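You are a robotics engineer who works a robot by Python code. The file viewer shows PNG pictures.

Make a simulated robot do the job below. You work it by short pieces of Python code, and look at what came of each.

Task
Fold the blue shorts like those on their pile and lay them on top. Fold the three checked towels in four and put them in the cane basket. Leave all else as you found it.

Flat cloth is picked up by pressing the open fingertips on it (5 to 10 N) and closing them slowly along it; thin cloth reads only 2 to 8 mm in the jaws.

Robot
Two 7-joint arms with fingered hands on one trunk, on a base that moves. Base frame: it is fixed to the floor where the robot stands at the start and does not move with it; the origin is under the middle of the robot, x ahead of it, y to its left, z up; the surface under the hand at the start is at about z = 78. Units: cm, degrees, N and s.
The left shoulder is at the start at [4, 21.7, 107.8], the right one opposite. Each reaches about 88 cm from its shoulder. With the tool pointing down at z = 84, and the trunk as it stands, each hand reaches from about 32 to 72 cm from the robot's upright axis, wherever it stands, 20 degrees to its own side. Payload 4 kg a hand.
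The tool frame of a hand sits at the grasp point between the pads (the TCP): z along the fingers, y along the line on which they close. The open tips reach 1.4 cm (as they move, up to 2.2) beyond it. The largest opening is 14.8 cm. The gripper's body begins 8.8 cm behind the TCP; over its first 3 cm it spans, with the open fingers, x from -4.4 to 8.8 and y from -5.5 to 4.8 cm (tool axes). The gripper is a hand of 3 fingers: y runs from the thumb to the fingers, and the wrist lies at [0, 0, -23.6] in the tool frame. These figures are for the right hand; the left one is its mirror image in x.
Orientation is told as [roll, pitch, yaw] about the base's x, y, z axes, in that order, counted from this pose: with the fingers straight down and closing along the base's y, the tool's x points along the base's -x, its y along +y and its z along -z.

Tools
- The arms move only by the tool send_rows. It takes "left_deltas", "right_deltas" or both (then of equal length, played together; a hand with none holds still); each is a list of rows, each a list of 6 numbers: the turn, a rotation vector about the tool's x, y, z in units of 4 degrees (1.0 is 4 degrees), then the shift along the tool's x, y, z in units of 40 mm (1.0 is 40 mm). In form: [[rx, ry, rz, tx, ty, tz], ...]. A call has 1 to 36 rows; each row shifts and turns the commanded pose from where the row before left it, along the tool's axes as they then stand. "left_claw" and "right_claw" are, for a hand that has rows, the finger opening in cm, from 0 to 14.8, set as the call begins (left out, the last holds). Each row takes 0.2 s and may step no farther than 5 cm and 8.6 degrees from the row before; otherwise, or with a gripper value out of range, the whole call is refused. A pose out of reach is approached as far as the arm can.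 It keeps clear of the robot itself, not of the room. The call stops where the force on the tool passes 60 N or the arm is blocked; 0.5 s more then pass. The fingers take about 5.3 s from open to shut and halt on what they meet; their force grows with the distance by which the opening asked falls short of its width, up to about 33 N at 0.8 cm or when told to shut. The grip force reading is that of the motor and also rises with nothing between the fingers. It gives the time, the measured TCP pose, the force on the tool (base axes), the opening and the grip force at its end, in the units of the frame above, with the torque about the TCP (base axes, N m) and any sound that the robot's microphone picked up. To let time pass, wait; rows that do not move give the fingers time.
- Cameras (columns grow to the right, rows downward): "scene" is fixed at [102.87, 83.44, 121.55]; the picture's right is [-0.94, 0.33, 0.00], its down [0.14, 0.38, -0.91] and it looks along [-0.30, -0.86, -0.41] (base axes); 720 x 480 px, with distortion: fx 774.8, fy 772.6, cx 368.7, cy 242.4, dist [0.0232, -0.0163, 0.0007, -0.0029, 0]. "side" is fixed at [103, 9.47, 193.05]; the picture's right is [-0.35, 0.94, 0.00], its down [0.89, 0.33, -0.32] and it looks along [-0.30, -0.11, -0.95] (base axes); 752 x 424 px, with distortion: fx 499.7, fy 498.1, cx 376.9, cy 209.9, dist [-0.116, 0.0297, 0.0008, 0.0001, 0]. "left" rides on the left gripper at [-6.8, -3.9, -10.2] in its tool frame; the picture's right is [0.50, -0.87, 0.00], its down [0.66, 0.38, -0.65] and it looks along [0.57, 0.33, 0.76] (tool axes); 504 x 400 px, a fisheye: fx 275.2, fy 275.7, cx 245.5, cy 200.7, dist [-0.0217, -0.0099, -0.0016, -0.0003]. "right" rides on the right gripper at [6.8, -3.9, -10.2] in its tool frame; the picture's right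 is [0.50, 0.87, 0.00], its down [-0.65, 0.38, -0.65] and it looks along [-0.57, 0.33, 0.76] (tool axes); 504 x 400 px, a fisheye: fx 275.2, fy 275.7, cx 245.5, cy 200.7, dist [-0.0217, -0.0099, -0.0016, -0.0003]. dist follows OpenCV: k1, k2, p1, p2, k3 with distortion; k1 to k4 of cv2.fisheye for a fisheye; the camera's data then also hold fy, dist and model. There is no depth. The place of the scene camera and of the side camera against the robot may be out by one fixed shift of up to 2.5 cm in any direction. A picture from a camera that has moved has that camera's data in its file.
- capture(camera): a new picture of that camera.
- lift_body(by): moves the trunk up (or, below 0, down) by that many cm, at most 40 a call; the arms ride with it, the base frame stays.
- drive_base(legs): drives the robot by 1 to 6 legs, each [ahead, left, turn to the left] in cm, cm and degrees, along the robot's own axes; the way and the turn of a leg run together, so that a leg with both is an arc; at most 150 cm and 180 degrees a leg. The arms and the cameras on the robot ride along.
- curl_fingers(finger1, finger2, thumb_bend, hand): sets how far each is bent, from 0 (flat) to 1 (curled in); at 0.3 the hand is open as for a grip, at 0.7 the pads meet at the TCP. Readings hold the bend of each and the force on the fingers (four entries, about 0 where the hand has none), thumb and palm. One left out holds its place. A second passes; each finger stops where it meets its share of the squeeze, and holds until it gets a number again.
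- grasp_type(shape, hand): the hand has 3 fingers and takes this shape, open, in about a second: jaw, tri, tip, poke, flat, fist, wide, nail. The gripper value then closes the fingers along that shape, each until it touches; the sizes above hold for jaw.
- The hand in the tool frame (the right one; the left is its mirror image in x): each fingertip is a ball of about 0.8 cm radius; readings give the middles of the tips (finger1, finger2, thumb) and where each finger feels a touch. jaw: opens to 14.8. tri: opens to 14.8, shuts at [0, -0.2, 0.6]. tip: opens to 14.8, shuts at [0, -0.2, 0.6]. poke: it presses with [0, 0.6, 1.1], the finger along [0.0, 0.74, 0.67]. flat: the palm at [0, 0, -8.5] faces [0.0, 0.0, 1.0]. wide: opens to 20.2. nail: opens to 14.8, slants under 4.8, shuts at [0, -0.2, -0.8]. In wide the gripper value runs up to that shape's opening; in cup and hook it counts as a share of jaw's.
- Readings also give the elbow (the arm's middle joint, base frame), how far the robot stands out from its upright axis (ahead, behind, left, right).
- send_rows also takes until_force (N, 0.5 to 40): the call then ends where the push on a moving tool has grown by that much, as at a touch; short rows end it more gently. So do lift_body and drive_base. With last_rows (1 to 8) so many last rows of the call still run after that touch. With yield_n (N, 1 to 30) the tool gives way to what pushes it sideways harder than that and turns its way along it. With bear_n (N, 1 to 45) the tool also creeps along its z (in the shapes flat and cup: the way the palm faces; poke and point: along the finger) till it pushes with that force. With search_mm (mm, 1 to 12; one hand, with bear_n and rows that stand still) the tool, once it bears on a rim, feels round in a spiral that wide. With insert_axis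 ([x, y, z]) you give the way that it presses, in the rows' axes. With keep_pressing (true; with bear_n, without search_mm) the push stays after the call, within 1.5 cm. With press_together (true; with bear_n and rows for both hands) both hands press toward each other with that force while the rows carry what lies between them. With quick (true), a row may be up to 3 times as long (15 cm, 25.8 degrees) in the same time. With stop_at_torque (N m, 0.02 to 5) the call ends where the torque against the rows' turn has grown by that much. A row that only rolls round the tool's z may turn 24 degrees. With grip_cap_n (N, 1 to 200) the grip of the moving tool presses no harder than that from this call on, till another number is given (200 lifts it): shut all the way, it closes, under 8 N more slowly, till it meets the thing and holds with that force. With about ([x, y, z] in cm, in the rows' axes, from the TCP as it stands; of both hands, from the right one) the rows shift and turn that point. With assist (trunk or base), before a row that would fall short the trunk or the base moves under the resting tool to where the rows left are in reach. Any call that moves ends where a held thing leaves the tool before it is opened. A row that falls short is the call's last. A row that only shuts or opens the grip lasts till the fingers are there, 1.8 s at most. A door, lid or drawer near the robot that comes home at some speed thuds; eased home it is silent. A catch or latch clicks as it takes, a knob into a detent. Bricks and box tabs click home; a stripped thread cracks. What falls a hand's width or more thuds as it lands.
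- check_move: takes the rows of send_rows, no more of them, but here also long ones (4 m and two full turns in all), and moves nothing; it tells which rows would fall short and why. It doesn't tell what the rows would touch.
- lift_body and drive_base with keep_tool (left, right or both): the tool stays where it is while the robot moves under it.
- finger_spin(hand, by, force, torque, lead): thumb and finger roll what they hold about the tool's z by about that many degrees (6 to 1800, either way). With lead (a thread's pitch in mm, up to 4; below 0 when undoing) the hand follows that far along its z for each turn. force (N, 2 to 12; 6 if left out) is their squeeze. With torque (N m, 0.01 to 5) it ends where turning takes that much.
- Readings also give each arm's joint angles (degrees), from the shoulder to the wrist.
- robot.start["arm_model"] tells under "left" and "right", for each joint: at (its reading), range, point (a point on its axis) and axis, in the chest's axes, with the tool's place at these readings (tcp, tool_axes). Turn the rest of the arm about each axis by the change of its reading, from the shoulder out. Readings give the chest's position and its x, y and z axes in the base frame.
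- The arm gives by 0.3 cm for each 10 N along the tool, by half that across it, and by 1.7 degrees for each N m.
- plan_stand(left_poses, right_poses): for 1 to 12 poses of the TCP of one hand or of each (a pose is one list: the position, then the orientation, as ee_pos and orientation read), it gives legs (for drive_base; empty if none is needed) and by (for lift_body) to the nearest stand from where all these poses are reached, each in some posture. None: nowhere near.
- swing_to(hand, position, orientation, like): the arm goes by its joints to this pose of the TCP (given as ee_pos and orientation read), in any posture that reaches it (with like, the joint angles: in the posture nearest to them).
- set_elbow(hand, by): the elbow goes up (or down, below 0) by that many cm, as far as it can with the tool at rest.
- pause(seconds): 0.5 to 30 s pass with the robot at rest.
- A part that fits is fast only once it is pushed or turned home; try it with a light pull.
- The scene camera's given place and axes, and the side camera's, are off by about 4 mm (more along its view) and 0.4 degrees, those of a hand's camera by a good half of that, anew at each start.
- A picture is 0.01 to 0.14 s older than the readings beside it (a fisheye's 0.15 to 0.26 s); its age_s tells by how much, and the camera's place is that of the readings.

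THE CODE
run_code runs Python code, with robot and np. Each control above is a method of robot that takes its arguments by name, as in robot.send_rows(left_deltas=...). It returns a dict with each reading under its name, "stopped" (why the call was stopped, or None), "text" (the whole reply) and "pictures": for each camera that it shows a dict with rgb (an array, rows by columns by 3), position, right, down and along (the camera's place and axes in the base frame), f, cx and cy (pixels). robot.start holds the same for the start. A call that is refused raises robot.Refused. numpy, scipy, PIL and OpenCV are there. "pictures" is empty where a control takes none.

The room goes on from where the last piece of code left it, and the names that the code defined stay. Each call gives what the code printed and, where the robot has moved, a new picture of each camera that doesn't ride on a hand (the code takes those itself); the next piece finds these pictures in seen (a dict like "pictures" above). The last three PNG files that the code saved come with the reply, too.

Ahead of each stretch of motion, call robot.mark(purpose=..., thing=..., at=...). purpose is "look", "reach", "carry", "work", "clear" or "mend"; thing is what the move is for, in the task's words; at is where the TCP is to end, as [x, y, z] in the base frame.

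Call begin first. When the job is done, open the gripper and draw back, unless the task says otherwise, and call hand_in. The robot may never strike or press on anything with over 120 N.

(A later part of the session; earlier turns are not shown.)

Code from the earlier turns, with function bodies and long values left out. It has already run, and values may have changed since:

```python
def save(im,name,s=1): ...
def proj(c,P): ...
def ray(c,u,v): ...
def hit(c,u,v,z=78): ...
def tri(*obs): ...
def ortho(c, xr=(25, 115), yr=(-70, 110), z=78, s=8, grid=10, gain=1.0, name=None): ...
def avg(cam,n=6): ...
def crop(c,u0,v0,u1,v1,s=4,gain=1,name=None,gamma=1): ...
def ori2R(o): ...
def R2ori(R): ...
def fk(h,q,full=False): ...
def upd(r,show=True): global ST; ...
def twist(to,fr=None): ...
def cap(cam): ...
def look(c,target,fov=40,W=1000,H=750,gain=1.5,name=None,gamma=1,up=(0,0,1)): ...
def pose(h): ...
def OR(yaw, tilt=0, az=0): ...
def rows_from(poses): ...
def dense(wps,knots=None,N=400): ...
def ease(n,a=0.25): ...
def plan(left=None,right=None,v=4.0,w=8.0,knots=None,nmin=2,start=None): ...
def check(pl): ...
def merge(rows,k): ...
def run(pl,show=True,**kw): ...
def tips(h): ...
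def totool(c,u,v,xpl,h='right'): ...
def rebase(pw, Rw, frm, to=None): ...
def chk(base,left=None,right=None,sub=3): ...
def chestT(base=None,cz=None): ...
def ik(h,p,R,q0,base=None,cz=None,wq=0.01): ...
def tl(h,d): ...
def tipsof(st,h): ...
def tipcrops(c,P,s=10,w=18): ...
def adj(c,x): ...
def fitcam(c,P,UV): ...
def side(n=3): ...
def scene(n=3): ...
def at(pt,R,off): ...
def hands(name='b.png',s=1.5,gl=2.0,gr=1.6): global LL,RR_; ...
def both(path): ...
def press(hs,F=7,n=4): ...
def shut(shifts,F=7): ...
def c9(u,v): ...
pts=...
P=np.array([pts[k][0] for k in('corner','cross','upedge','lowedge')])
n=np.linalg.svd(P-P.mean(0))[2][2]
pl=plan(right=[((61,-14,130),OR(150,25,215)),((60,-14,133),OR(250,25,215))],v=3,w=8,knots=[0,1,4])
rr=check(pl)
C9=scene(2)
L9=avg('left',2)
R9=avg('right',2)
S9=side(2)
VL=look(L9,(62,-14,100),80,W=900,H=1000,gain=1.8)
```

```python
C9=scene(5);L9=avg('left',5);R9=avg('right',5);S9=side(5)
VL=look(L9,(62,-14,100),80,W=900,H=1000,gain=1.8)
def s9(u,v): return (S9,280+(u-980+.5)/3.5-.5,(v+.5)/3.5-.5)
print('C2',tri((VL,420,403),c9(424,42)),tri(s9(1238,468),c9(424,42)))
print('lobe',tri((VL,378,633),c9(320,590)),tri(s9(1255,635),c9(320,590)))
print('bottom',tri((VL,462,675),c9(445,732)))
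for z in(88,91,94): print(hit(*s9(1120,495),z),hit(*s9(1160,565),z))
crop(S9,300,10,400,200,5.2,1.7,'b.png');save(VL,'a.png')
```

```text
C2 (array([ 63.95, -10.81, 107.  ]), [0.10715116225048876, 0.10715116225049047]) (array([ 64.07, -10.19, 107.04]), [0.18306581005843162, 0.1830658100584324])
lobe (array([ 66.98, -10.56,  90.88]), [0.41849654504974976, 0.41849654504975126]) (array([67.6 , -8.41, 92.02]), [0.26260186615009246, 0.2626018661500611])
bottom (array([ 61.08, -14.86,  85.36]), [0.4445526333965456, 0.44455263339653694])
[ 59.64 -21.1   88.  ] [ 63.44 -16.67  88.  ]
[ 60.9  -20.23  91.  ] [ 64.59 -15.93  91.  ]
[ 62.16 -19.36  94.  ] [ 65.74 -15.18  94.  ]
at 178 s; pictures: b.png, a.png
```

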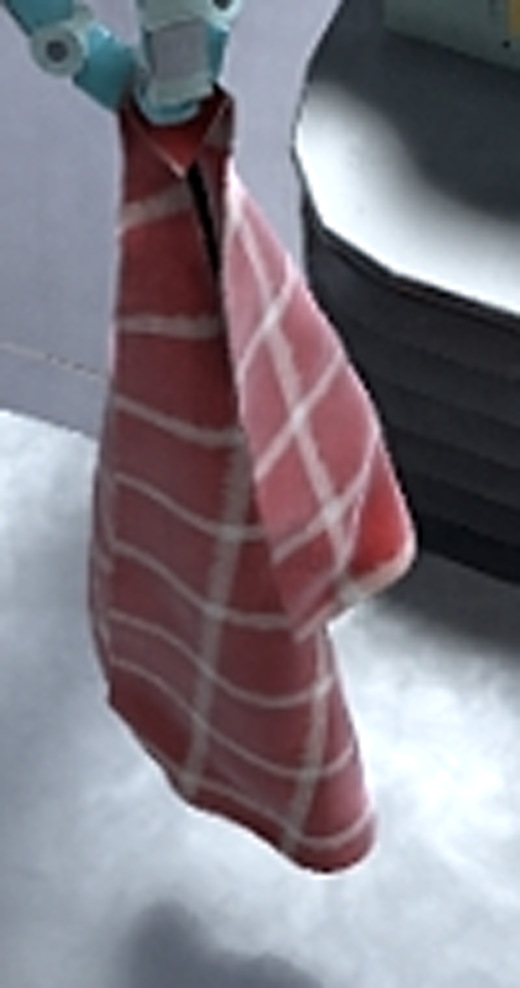

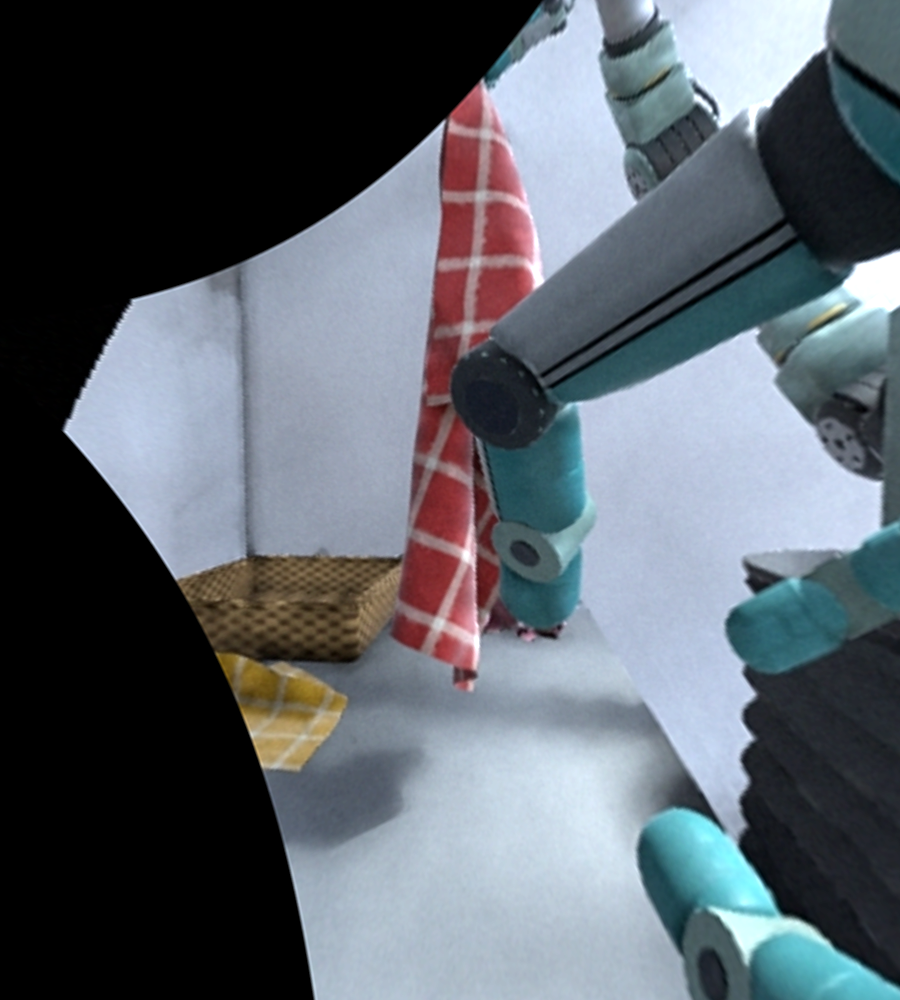

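```python
crop(C9,380,0,500,100,9,1.9,'c.png');crop(S9,320,70,390,150,12,1.9,'b.png')
VL2=look(L9,(63,-11,107),32,W=800,H=900,gain=1.9,name='a.png')
```

```text
at 178 s; pictures: c.png, b.png, a.png
```

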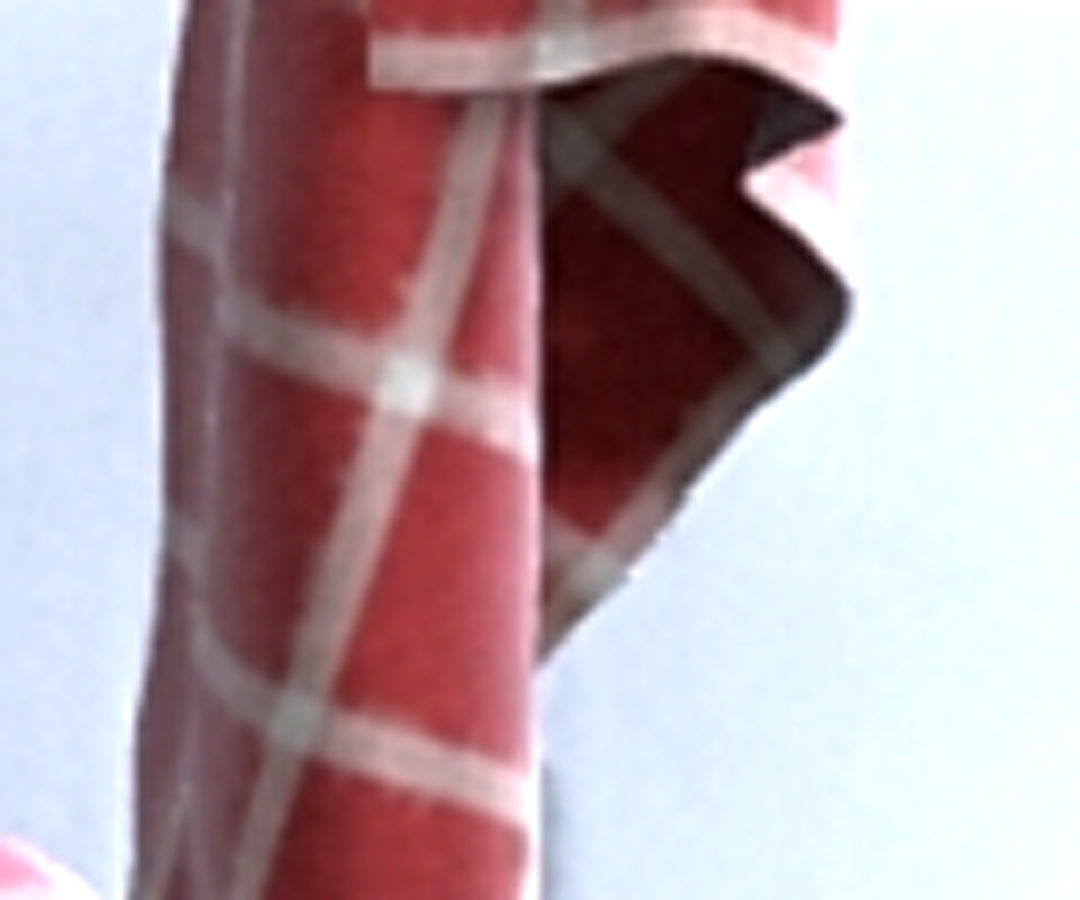

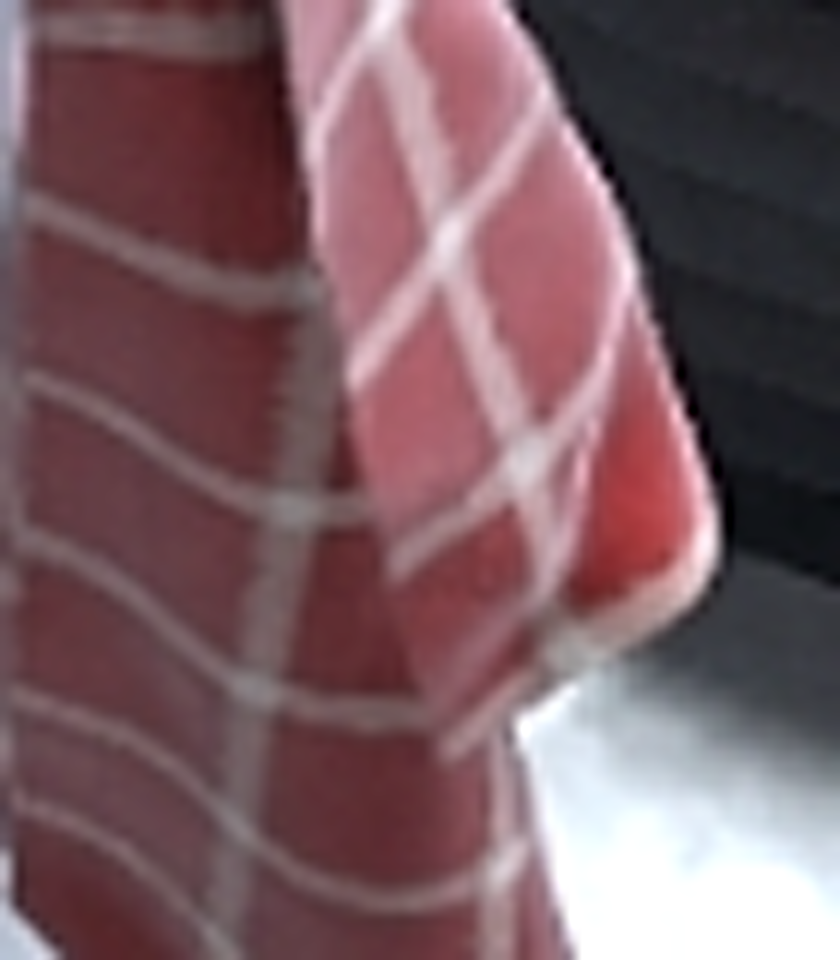

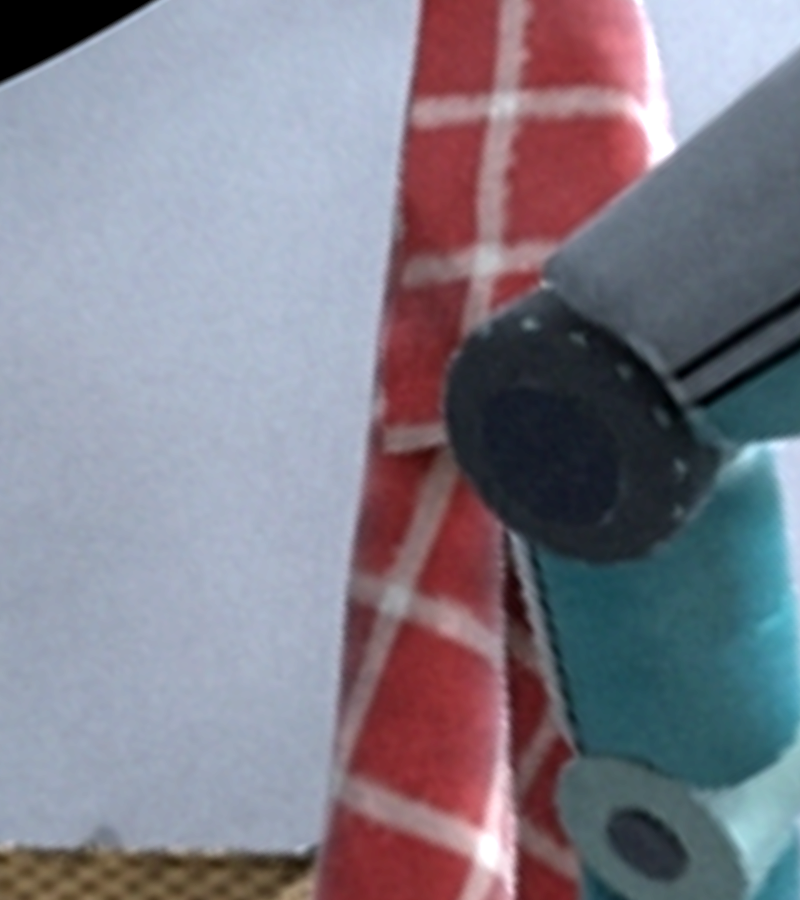

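```python
def hanglook(tgt=(62,-14,102),n=3):
    global C9,L9,R9,S9,VL
    C9=scene(n);L9=avg('left',n);R9=avg('right',n);S9=side(n)
    VL=look(L9,tgt,75,W=800,H=900,gain=1.8);save(VL,'a.png')
    u,v=proj(S9,np.array(tgt,float));u0=int(np.clip(u-70,0,600));v0=int(np.clip(v-110,0,200))
    u,v=proj(C9,np.array(tgt,float));u1=int(np.clip(u-110,0,500))
    print('side crop',u0,v0,'scene crop',u1,0,'scale 4')
    save(np.hstack([crop(C9,u1,0,u1+220,220,4,1.8),crop(S9,u0,v0,u0+140,v0+220,4,1.7)]),'c.png')
    save(np.clip(R9['rgb']*1.6,0,255).astype(np.uint8),'b.png',1.6)
    global cs,ss
    cs=lambda a,b:(C9,u1+(a+.5)/4-.5,(b+.5)/4-.5)
    ss=lambda a,b:(S9,u0+(a-880+.5)/4-.5,v0+(b+.5)/4-.5)
pl=plan(right=[((60,-12,127.5),OR(150,25,215))],v=3,w=6);rr=check(pl)
if 'every row' in rr['text']:
    r=run(pl);r=upd(robot.pause(seconds=2.5),False)
hanglook()
```

```text
21 rows: every row is in reach
right fingertips at the last pose, as now bent (base frame): [[60.5, -12.5, 127.1], [59.3, -11.8, 126.7], [60.6, -11.1, 127.3]]
t 182.2 stopped: None base [16.49, -6.67, -1.6] chest z 107.9
  left [54.98, 15.95, 97.98] [-45.2, 35.2, 49.9] F [0.6, 1.2, 1.0] gap 5.0 grip 0.1 ff [0.1, 0.0, 0.1, 0.0, 0.1, 0.0] q [98.6, 88.1, -90.3, 131.9, -71.4, 54.9, -3.9]
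  right [59.99, -11.95, 127.5] [-23.1, 10.0, 148.1] F [0.0, -0.5, 1.5] gap 0.32 grip 32.8 ff [0.1, 0.1, 0.0, 0.1, 0.1, 0.0] q [146.1, 23.2, -95.1, 83.1, -86.2, 108.5, -30.9]
side crop 270 21 scene crop 307 0 scale 4
at 185 s; pictures: scene, side, a.png, c.png, b.png
```

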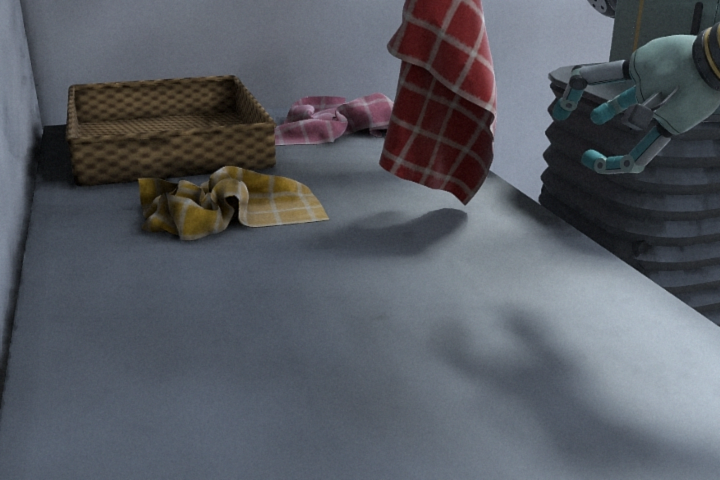

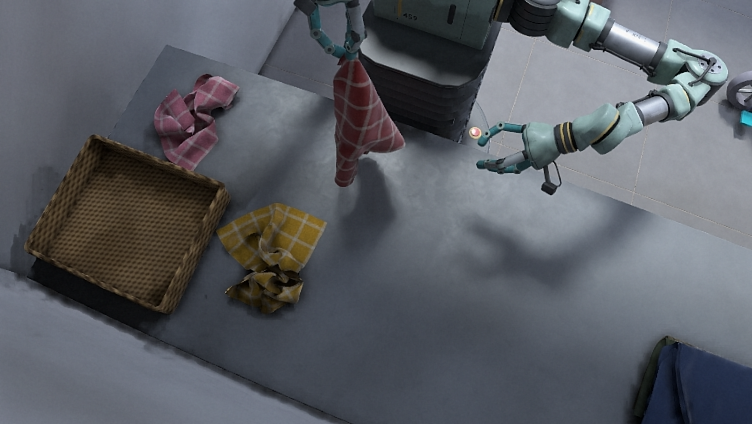

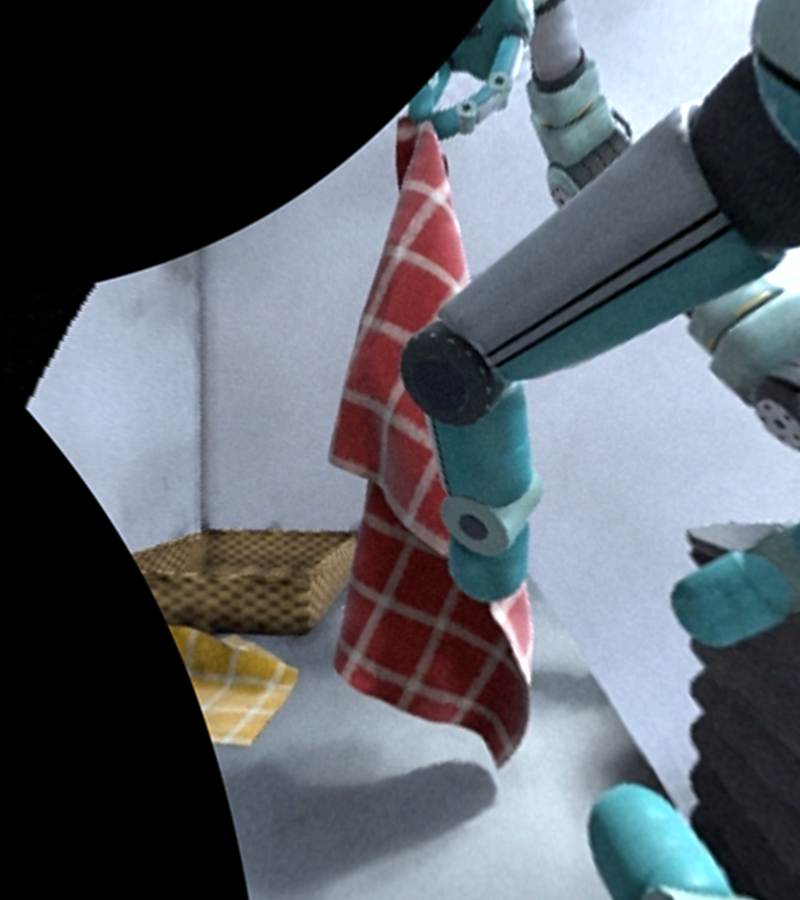

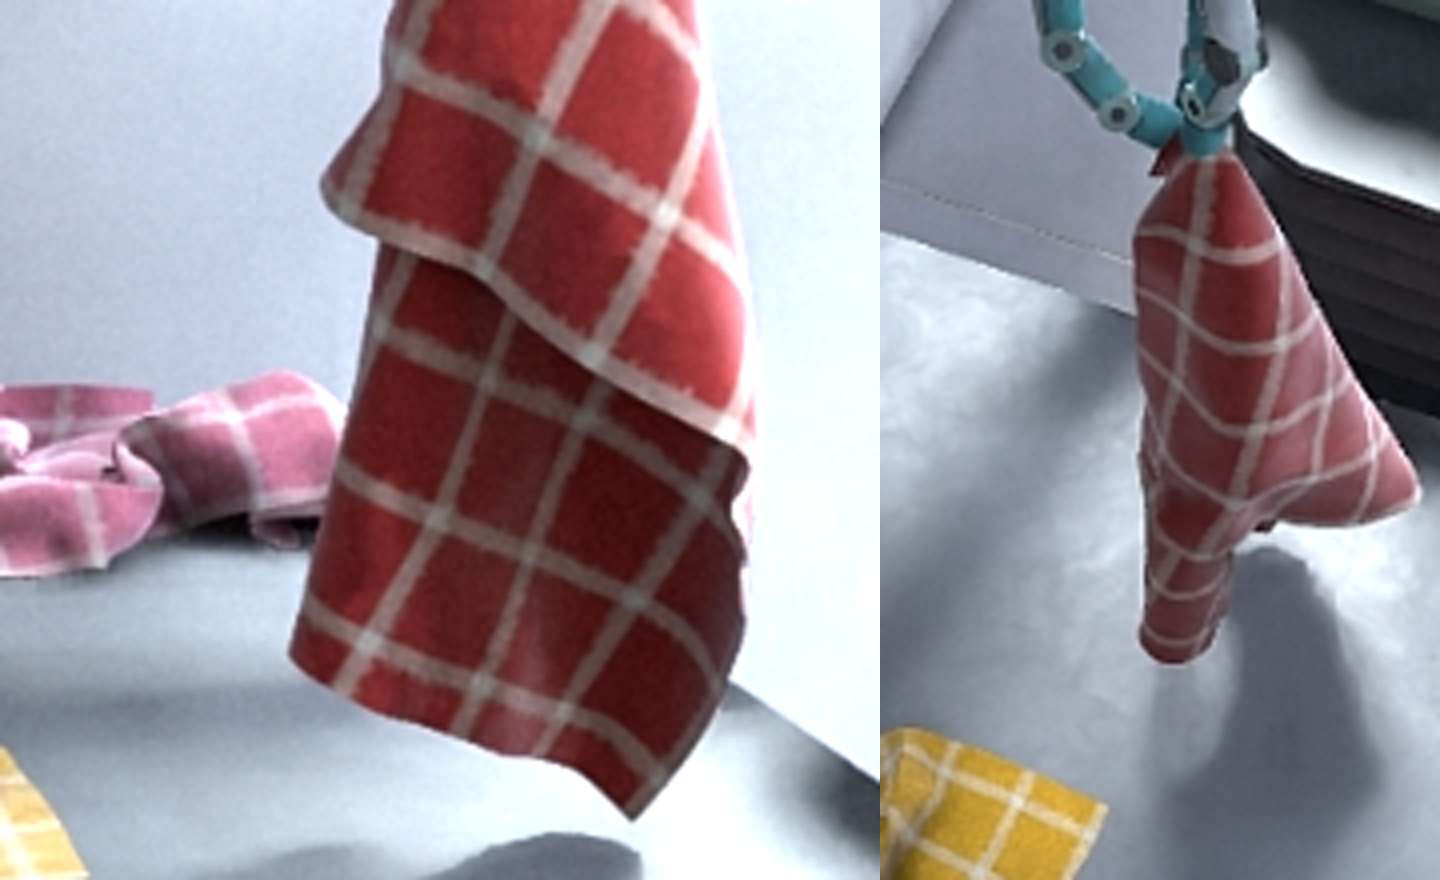

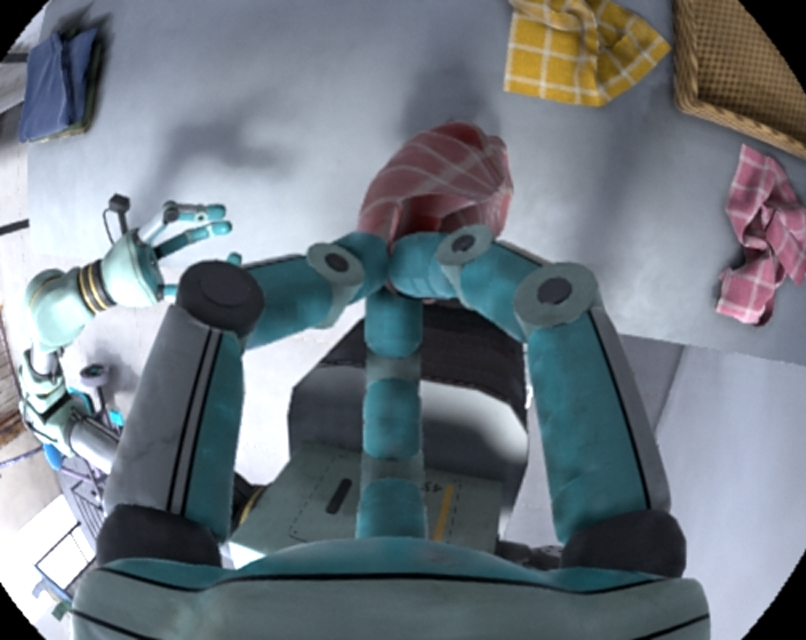

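```python
for k,(a,b) in {'C3':((500,768),(635,820)),'E4 s1':((452,722),(540,755)),'E4 s2':((402,710),(462,733)),'E4 s3':((362,690),(342,692)),'x1':((465,705),(562,716)),'x2':((415,686),(482,688)),'x4':((493,652),(635,598)),'E3 a':((510,745),(658,778)),'E3 b':((525,698),(720,690)),'C2':((330,460),(322,185)),'C2 s':((378,475),(355,205)),'lobe':((335,665),(290,655))}.items():
    print(k,tri((VL,*a),cs(*b)))
```

```text
C3 (array([ 54.39, -12.03,  78.32]), [0.19509212140472096, 0.19509212140471446])
E4 s1 (array([ 57.91, -13.11,  80.99]), [0.11765438831191583, 0.11765438831193914])
E4 s2 (array([ 61.7 , -11.52,  82.71]), [0.23551804528425235, 0.23551804528425468])
E4 s3 (array([ 65.15, -14.07,  83.37]), [0.6612296141476314, 0.6612296141476295])
x1 (array([ 56.89, -13.5 ,  82.21]), [0.15905190103295075, 0.15905190103297168])
x2 (array([ 60.73, -12.17,  84.15]), [0.14775462642670928, 0.14775462642670967])
x4 (array([ 54.83, -12.31,  86.86]), [0.12873453923232822, 0.12873453923231276])
E3 a (array([ 53.6 , -12.05,  79.97]), [0.09268403153050062, 0.09268403153049747])
E3 b (array([52.81, -9.54, 84.4 ]), [0.21378875500678624, 0.2137887550067796])
C2 (array([ 67.15, -12.23, 101.72]), [0.5086641365924676, 0.5086641365924329])
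C2 s (array([ 64.04, -17.1 , 100.2 ]), [0.3801082500776647, 0.38010825007765353])
lobe (array([ 67.27, -13.94,  85.19]), [0.49421672605137634, 0.4942167260513736])
at 185 s; pictures: none, as the robot has not moved
```

```python
robot.mark(purpose='reach',thing='red checked towel',at=[55,-13,86])
pl=plan(right=[((60,-18,123),OR(150,22,215)),((60,-29,114),OR(150,15,215))],left=[((55,9,96),OR(62,35,110)),((55,-5,90),OR(60,8,110))],v=2.5,w=6,knots=[0,1,2.3]);rr=check(pl)
if 'every row' in rr['text']:
    r=run(pl,left_claw=3.4)
hands(gl=1.6,gr=1.5);C9=scene(2);crop(C9,300,0,560,260,3.5,1.8,'c.png')
ortho(LL,xr=(44,72),yr=(-30,0),z=78.3,s=28,gain=1.5,grid=2,name='a.png');
```

```text
15 rows: every row is in reach
left fingertips at the last pose, as now bent (base frame): [[55.1, -1.9, 89.0], [52.3, -6.7, 89.5], [57.9, -6.7, 89.8]]
right fingertips at the last pose, as now bent (base frame): [[60.5, -29.6, 113.6], [59.2, -29.0, 113.3], [60.5, -28.2, 113.7]]
t 189.0 stopped: None base [16.49, -6.67, -1.6] chest z 107.8
  left [55.05, -5.07, 90.04] [-6.1, 5.2, 59.7] F [-0.1, 0.6, -0.1] gap 3.4 grip 0.1 ff [0.0, 0.0, 0.1, 0.1, 0.0, 0.0] q [108.8, 22.4, -100.4, 123.1, -105.6, 84.4, 45.8]
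  right [59.99, -29.06, 114.05] [-13.8, 6.4, 149.2] F [0.1, 0.2, 0.9] gap 0.34 grip 33.3 ff [0.0, 0.1, 0.1, 0.1, 0.1, 0.0] q [140.4, 46.8, -104.4, 103.8, -92.4, 109.6, -39.9]
at 189 s; pictures: scene, side, b.png, c.png, a.png
```

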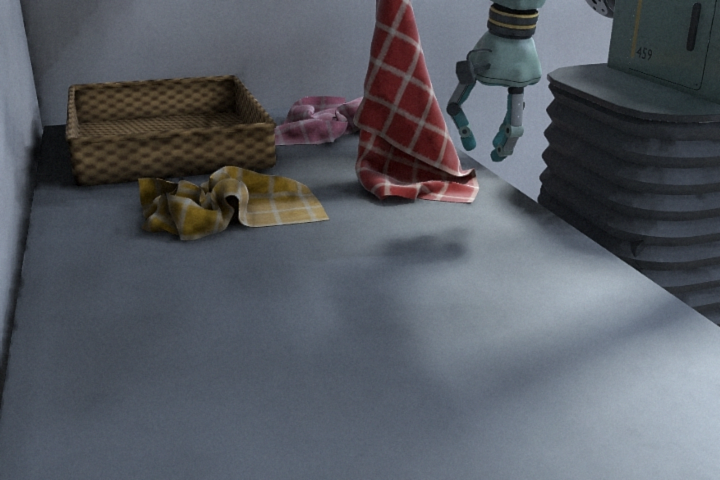

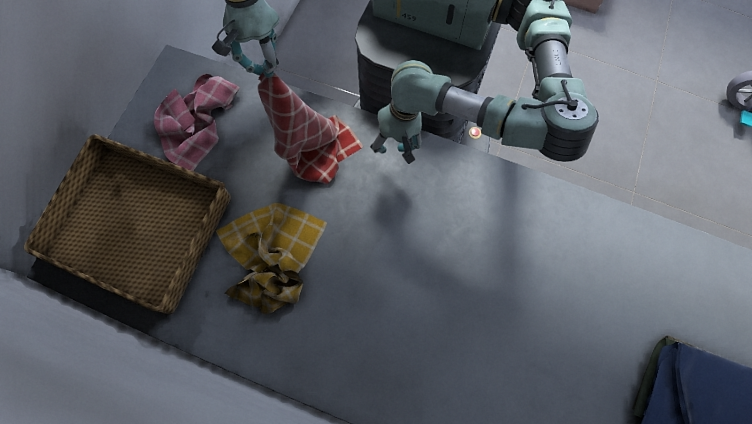

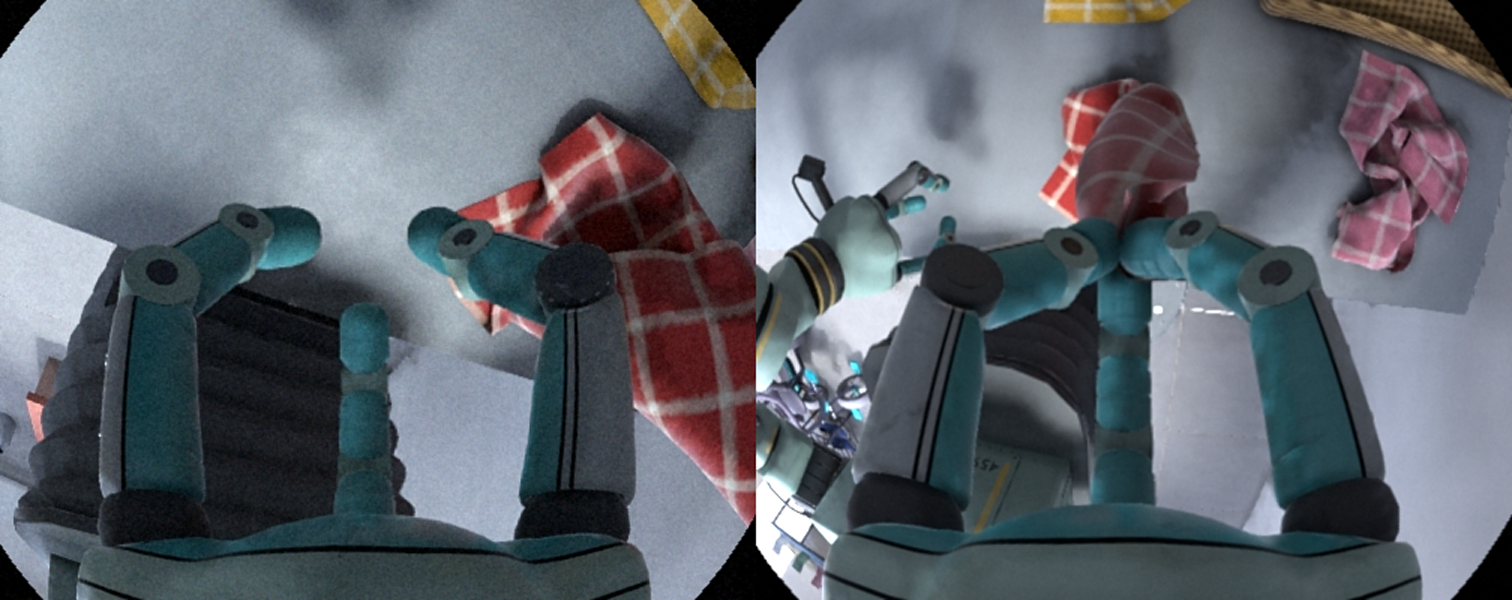

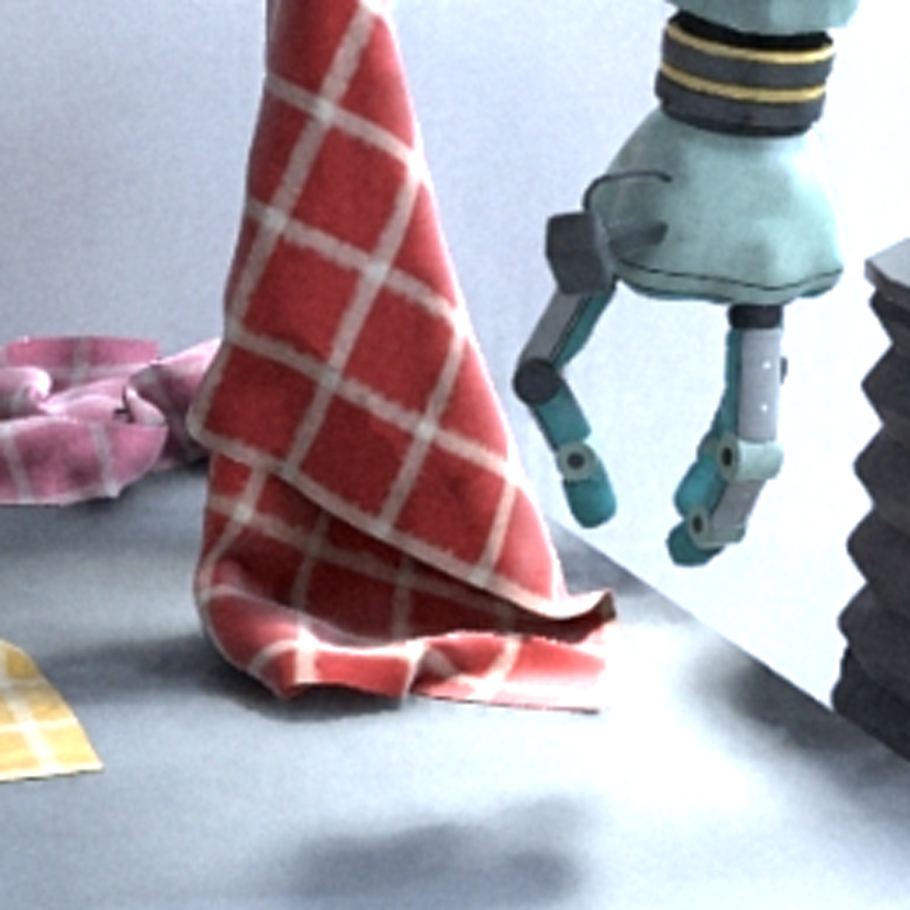

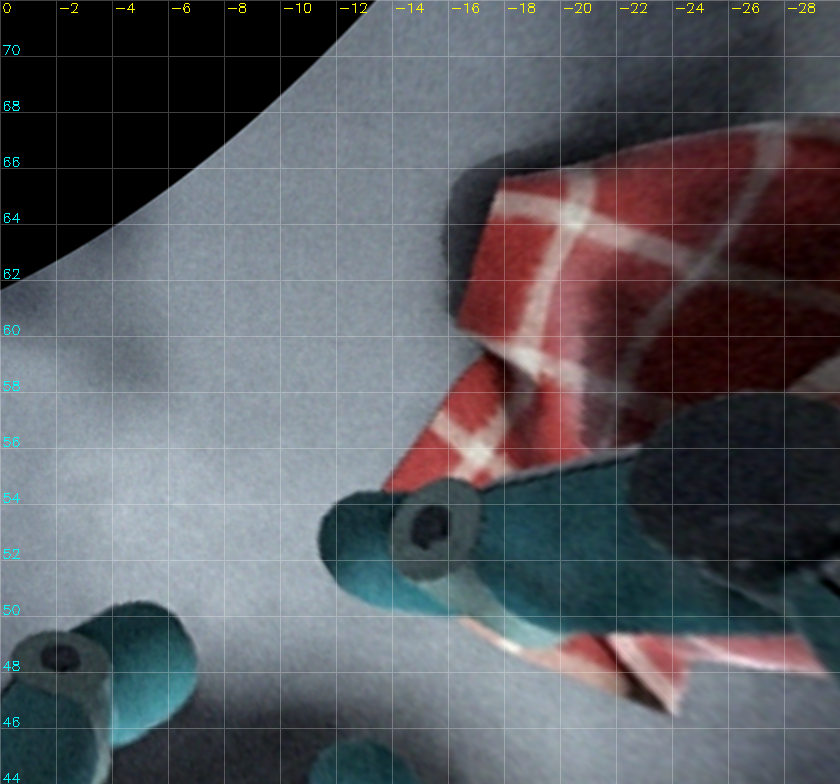

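```python
S9=side(3)
c3,e=tri((C9,300+599/3.5,711/3.5),(S9,362.5,147));print(c3,e,hit(RR_,(1039-756)/1.5,195/1.5,78.2))
c3=(c3+hit(RR_,(1039-756)/1.5,195/1.5,78.2))/2
g=c3[:2]+3.8*np.array([0.17,-0.985]);print(g)
robot.mark(purpose='reach',thing='red checked towel',at=[g[0],g[1],79.6])
pl=plan(left=[((g[0]+0.3,g[1]+3.5,85),OR(68,2,110)),((g[0],g[1],81.6),OR(70))],v=2.5,knots=[0,2,3.5]);rr=check(pl)
if 'every row' in rr['text']:
    r=run(pl);r=press(['left']);L9=cap('left');r=shut({'left':(0,0,0)})
    save(np.hstack([np.clip(L9['rgb']*1.6,0,255),np.clip(cap('left')['rgb']*1.6,0,255)]).astype(np.uint8),'b.png',1.5)
```

```text
[ 53.14 -13.1   78.15] [0.12619292786182126, 0.12619292786182942] [ 53.53 -13.04  78.2 ]
[ 53.98 -16.81]
9 rows: every row is in reach
left fingertips at the last pose, as now bent (base frame): [[53.6, -14.4, 81.0], [52.0, -18.4, 81.0], [56.4, -17.6, 81.0]]
t 191.2 stopped: None base [16.49, -6.67, -1.6] chest z 107.8
  left [54.04, -16.81, 81.62] [-0.2, -0.1, 69.9] F [0.0, -0.2, -0.1] gap 3.4 grip 0.1 ff [0.0, 0.1, 0.0, 0.0, 0.0, 0.1] q [99.7, -2.3, -105.0, 103.1, -109.5, 86.7, 59.4]
  right [59.99, -29.09, 114.04] [-13.9, 6.4, 149.2] F [0.2, 0.3, 0.9] gap 0.34 grip 33.0 ff [0.0, 0.0, 0.1, 0.0, 0.0, 0.1] q [140.4, 46.7, -104.4, 103.8, -92.4, 109.6, -39.8]
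t 193.2 stopped: None base [16.49, -6.67, -1.6] chest z 107.81
  left [54.03, -16.84, 79.56] [-0.3, 0.0, 69.9] F [-0.6, -0.1, 7.7] gap 3.38 grip 0.0 ff [0.1, 0.1, 0.1, 0.0, 0.0, 0.1] q [97.5, -2.7, -106.6, 102.6, -111.4, 85.2, 60.4]
  right [59.97, -29.05, 114.03] [-13.9, 6.4, 149.2] F [0.1, 0.6, 0.8] gap 0.34 grip 33.6 ff [0.1, 0.0, 0.0, 0.1, 0.0, 0.0] q [140.3, 46.6, -104.4, 103.7, -92.4, 109.5, -39.7]
t 197.0 stopped: None base [16.49, -6.67, -1.6] chest z 107.81
  left [54.05, -16.83, 79.45] [-0.4, 0.1, 69.9] F [-0.5, 0.0, 8.0] gap 0.0 grip 32.8 ff [0.1, 0.1, 0.0, 0.0, 0.0, 0.0] q [97.4, -2.7, -106.7, 102.7, -111.5, 85.1, 60.5]
  right [59.95, -29.05, 114.05] [-13.9, 6.4, 149.2] F [-0.6, 0.3, 1.0] gap 0.34 grip 32.8 ff [0.1, 0.0, 0.0, 0.1, 0.1, 0.0] q [140.4, 46.6, -104.4, 103.8, -92.4, 109.5, -39.7]
left [[-0.48, 0.46, 0.35], [0.53, 0.45, 0.53], [-0.06, -0.16, 0.48]]
at 197 s; pictures: scene, side, b.png
```

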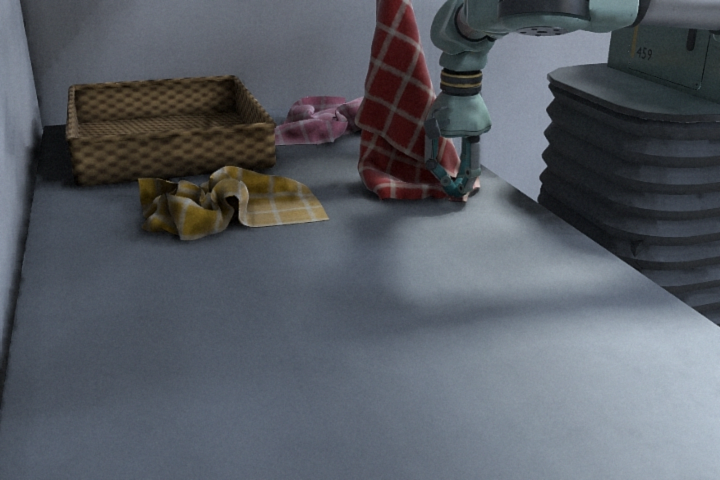

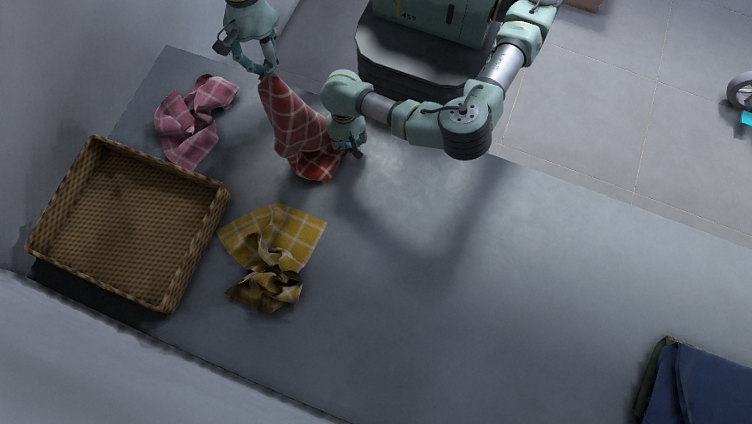

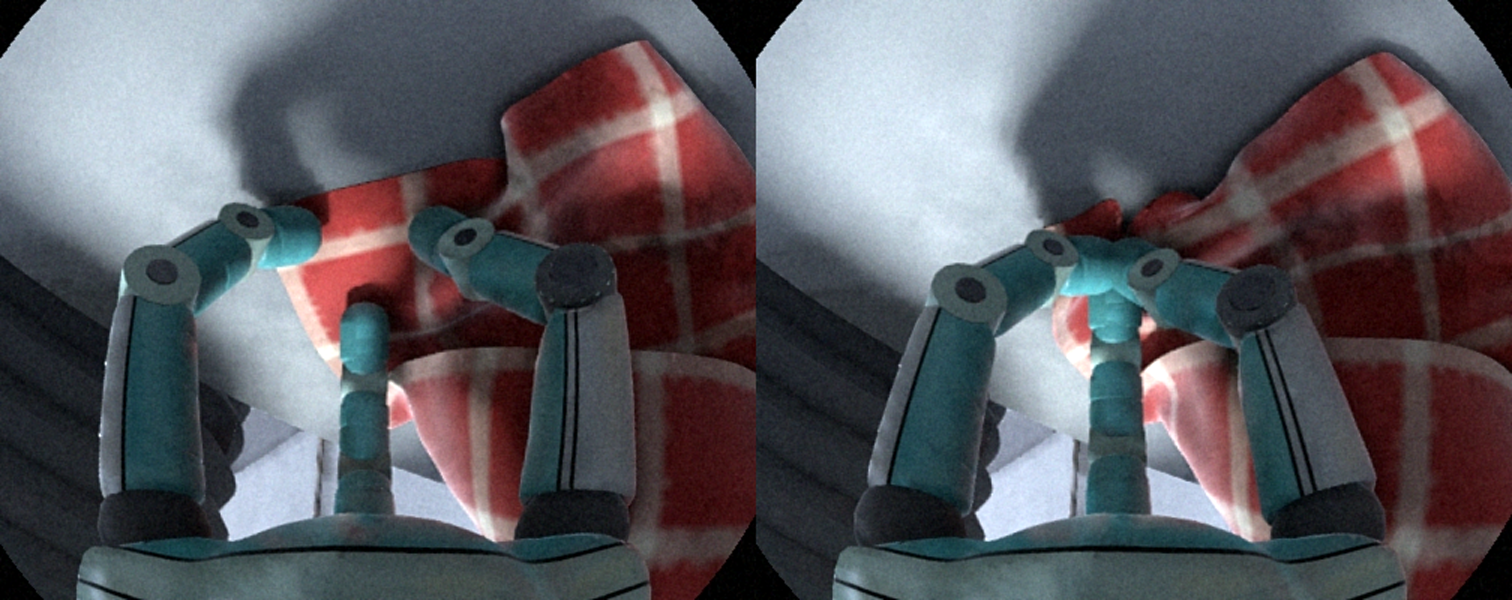

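```python
p,R=pose('left');r=run(plan(left=[(p+[0,0,3],R)],v=1.5))
hands(gl=1.6,gr=1.5);C9=scene(2);crop(C9,300,0,560,260,3.5,1.8,'c.png');
```

```text
t 198.3 stopped: None base [16.49, -6.67, -1.6] chest z 107.8
  left [54.04, -16.77, 82.18] [-0.2, 0.0, 69.9] F [-0.2, 0.1, -0.9] gap 0.0 grip 27.3 ff [0.0, 0.0, 0.0, 0.1, 0.1, 0.0] q [100.3, -2.2, -104.5, 103.3, -109.0, 87.1, 59.1]
  right [60.0, -29.06, 114.03] [-13.8, 6.4, 149.2] F [-0.5, 1.0, 0.6] gap 0.34 grip 33.4 ff [0.0, 0.0, 0.1, 0.1, 0.0, 0.0] q [140.4, 46.6, -104.4, 103.8, -92.4, 109.6, -39.7]
at 199 s; pictures: scene, side, b.png, c.png
```

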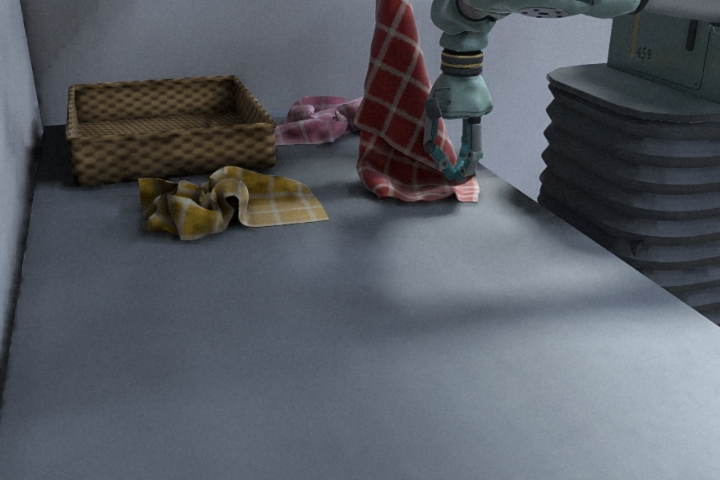

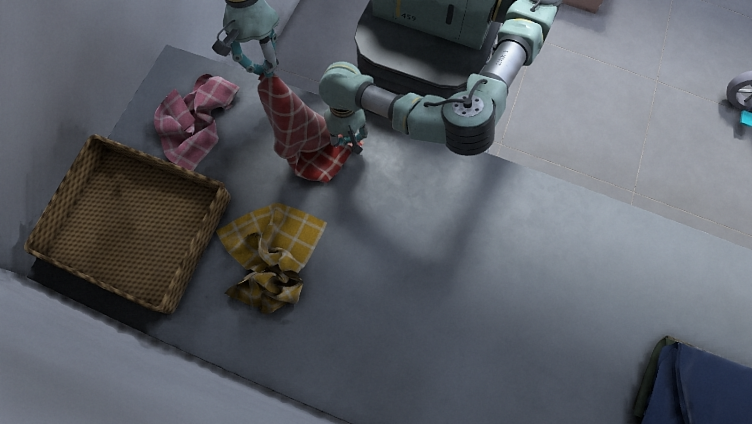

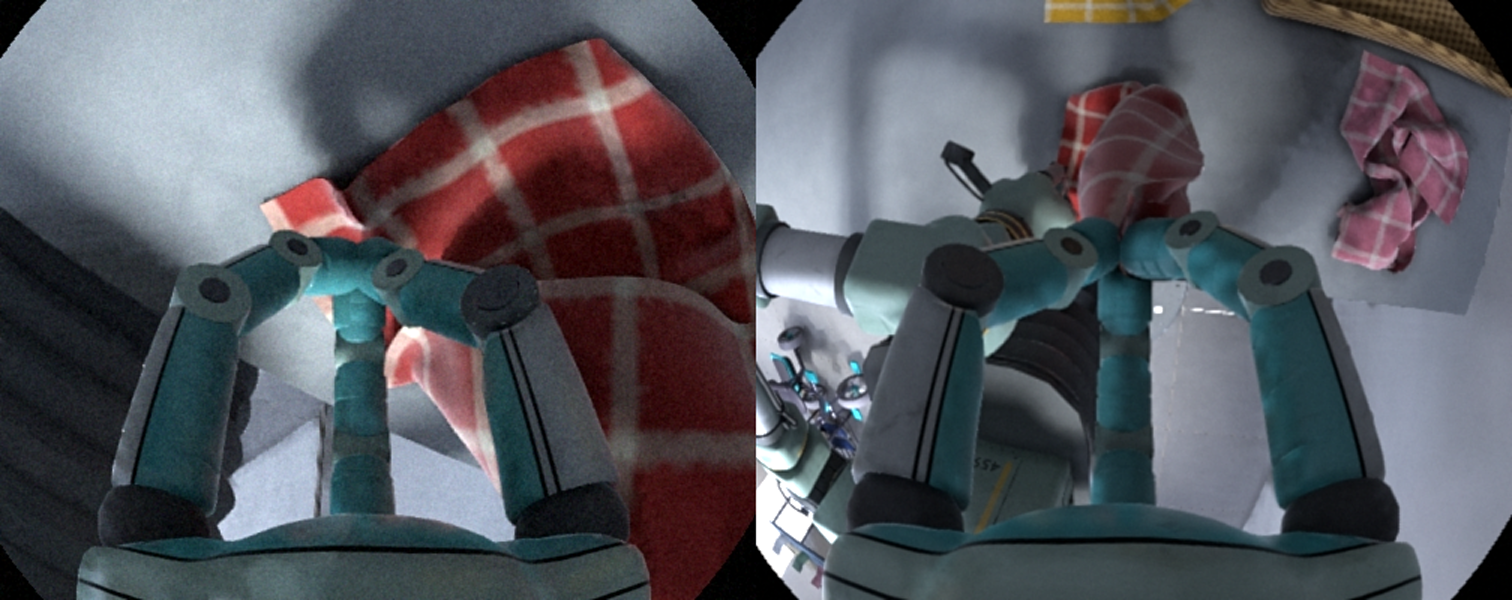

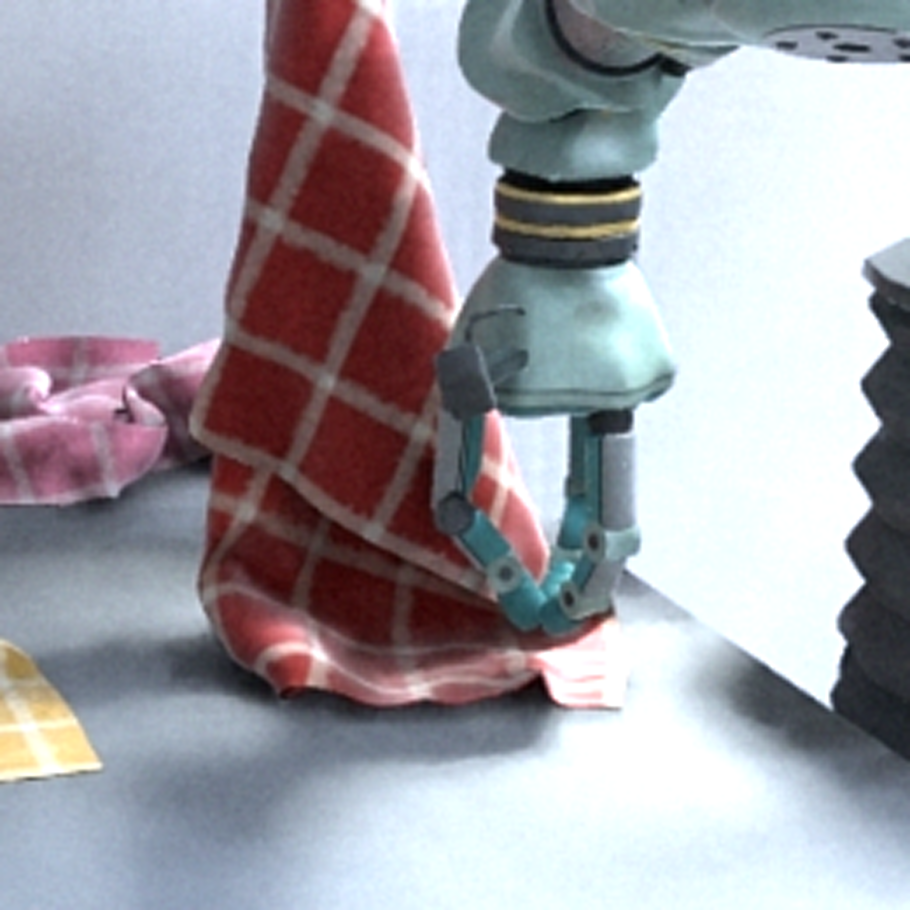

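```python
c3=hit(LL,261/1.5,206/1.5,78.2);print(c3,tri((LL,261/1.5,206/1.5),(C9,300+622/3.5,709/3.5)))
ortho(LL,xr=(44,66),yr=(-28,-6),z=78.3,s=30,gain=1.5,grid=2,name='a.png')
g=c3[:2]+4.7*np.array([0.36,-0.93]);print(g)
robot.mark(purpose='mend',thing='red checked towel',at=[g[0],g[1],79.6])
r=run(plan(left=[((g[0],g[1],81.6),OR(80))],v=1,nmin=10),left_claw=5.4)
r=press(['left']);L9=cap('left');r=shut({'left':(0,0,0)})
save(np.hstack([np.clip(L9['rgb']*1.6,0,255),np.clip(cap('left')['rgb']*1.6,0,255)]).astype(np.uint8),'b.png',1.5)
```

```text
[ 51.71 -13.14  78.2 ] (array([ 51.78, -13.17,  78.13]), [0.10102785986616342, 0.10102785986615782])
[ 53.4  -17.51]
t 201.4 stopped: None base [16.49, -6.67, -1.6] chest z 107.8
  left [53.42, -17.57, 81.62] [0.2, 0.0, 80.0] F [0.2, 0.4, -0.6] gap 5.51 grip 0.1 ff [0.1, 0.0, 0.0, 0.1, 0.0, 0.1] q [98.9, -3.5, -103.9, 102.4, -110.1, 88.2, 69.6]
  right [59.99, -29.05, 114.03] [-13.8, 6.4, 149.2] F [-0.4, 0.8, 0.6] gap 0.34 grip 33.1 ff [0.1, 0.0, 0.0, 0.0, 0.1, 0.0] q [140.4, 46.6, -104.4, 103.8, -92.4, 109.5, -39.7]
t 203.1 stopped: None base [16.49, -6.67, -1.6] chest z 107.81
  left [53.38, -17.58, 79.53] [0.3, 0.0, 80.1] F [-0.4, -0.1, 8.0] gap 5.53 grip 0.1 ff [0.1, 0.1, 0.0, 0.0, 0.0, 0.0] q [96.6, -3.8, -105.6, 101.9, -111.8, 86.7, 70.5]
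  right [59.98, -29.06, 114.02] [-13.9, 6.4, 149.2] F [0.2, 0.3, 0.9] gap 0.34 grip 32.6 ff [0.0, 0.0, 0.1, 0.0, 0.0, 0.0] q [140.3, 46.6, -104.4, 103.7, -92.4, 109.5, -39.8]
t 208.2 stopped: None base [16.49, -6.67, -1.6] chest z 107.81
  left [53.4, -17.59, 79.5] [0.2, -0.1, 80.2] F [1.5, 1.1, 7.1] gap 0.58 grip 32.8 ff [0.0, 0.0, 0.0, 0.1, 0.0, 0.1] q [96.6, -3.9, -105.6, 101.9, -111.9, 86.7, 70.6]
  right [59.97, -29.03, 114.04] [-13.8, 6.4, 149.2] F [-0.3, 0.6, 0.9] gap 0.34 grip 33.1 ff [0.1, 0.1, 0.0, 0.1, 0.1, 0.0] q [140.4, 46.6, -104.4, 103.8, -92.4, 109.5, -39.7]
left [[-1.02, 0.67, 0.52], [0.57, 0.48, 0.44], [0.01, -0.71, 0.5]]
at 208 s; pictures: scene, side, a.png, b.png
```

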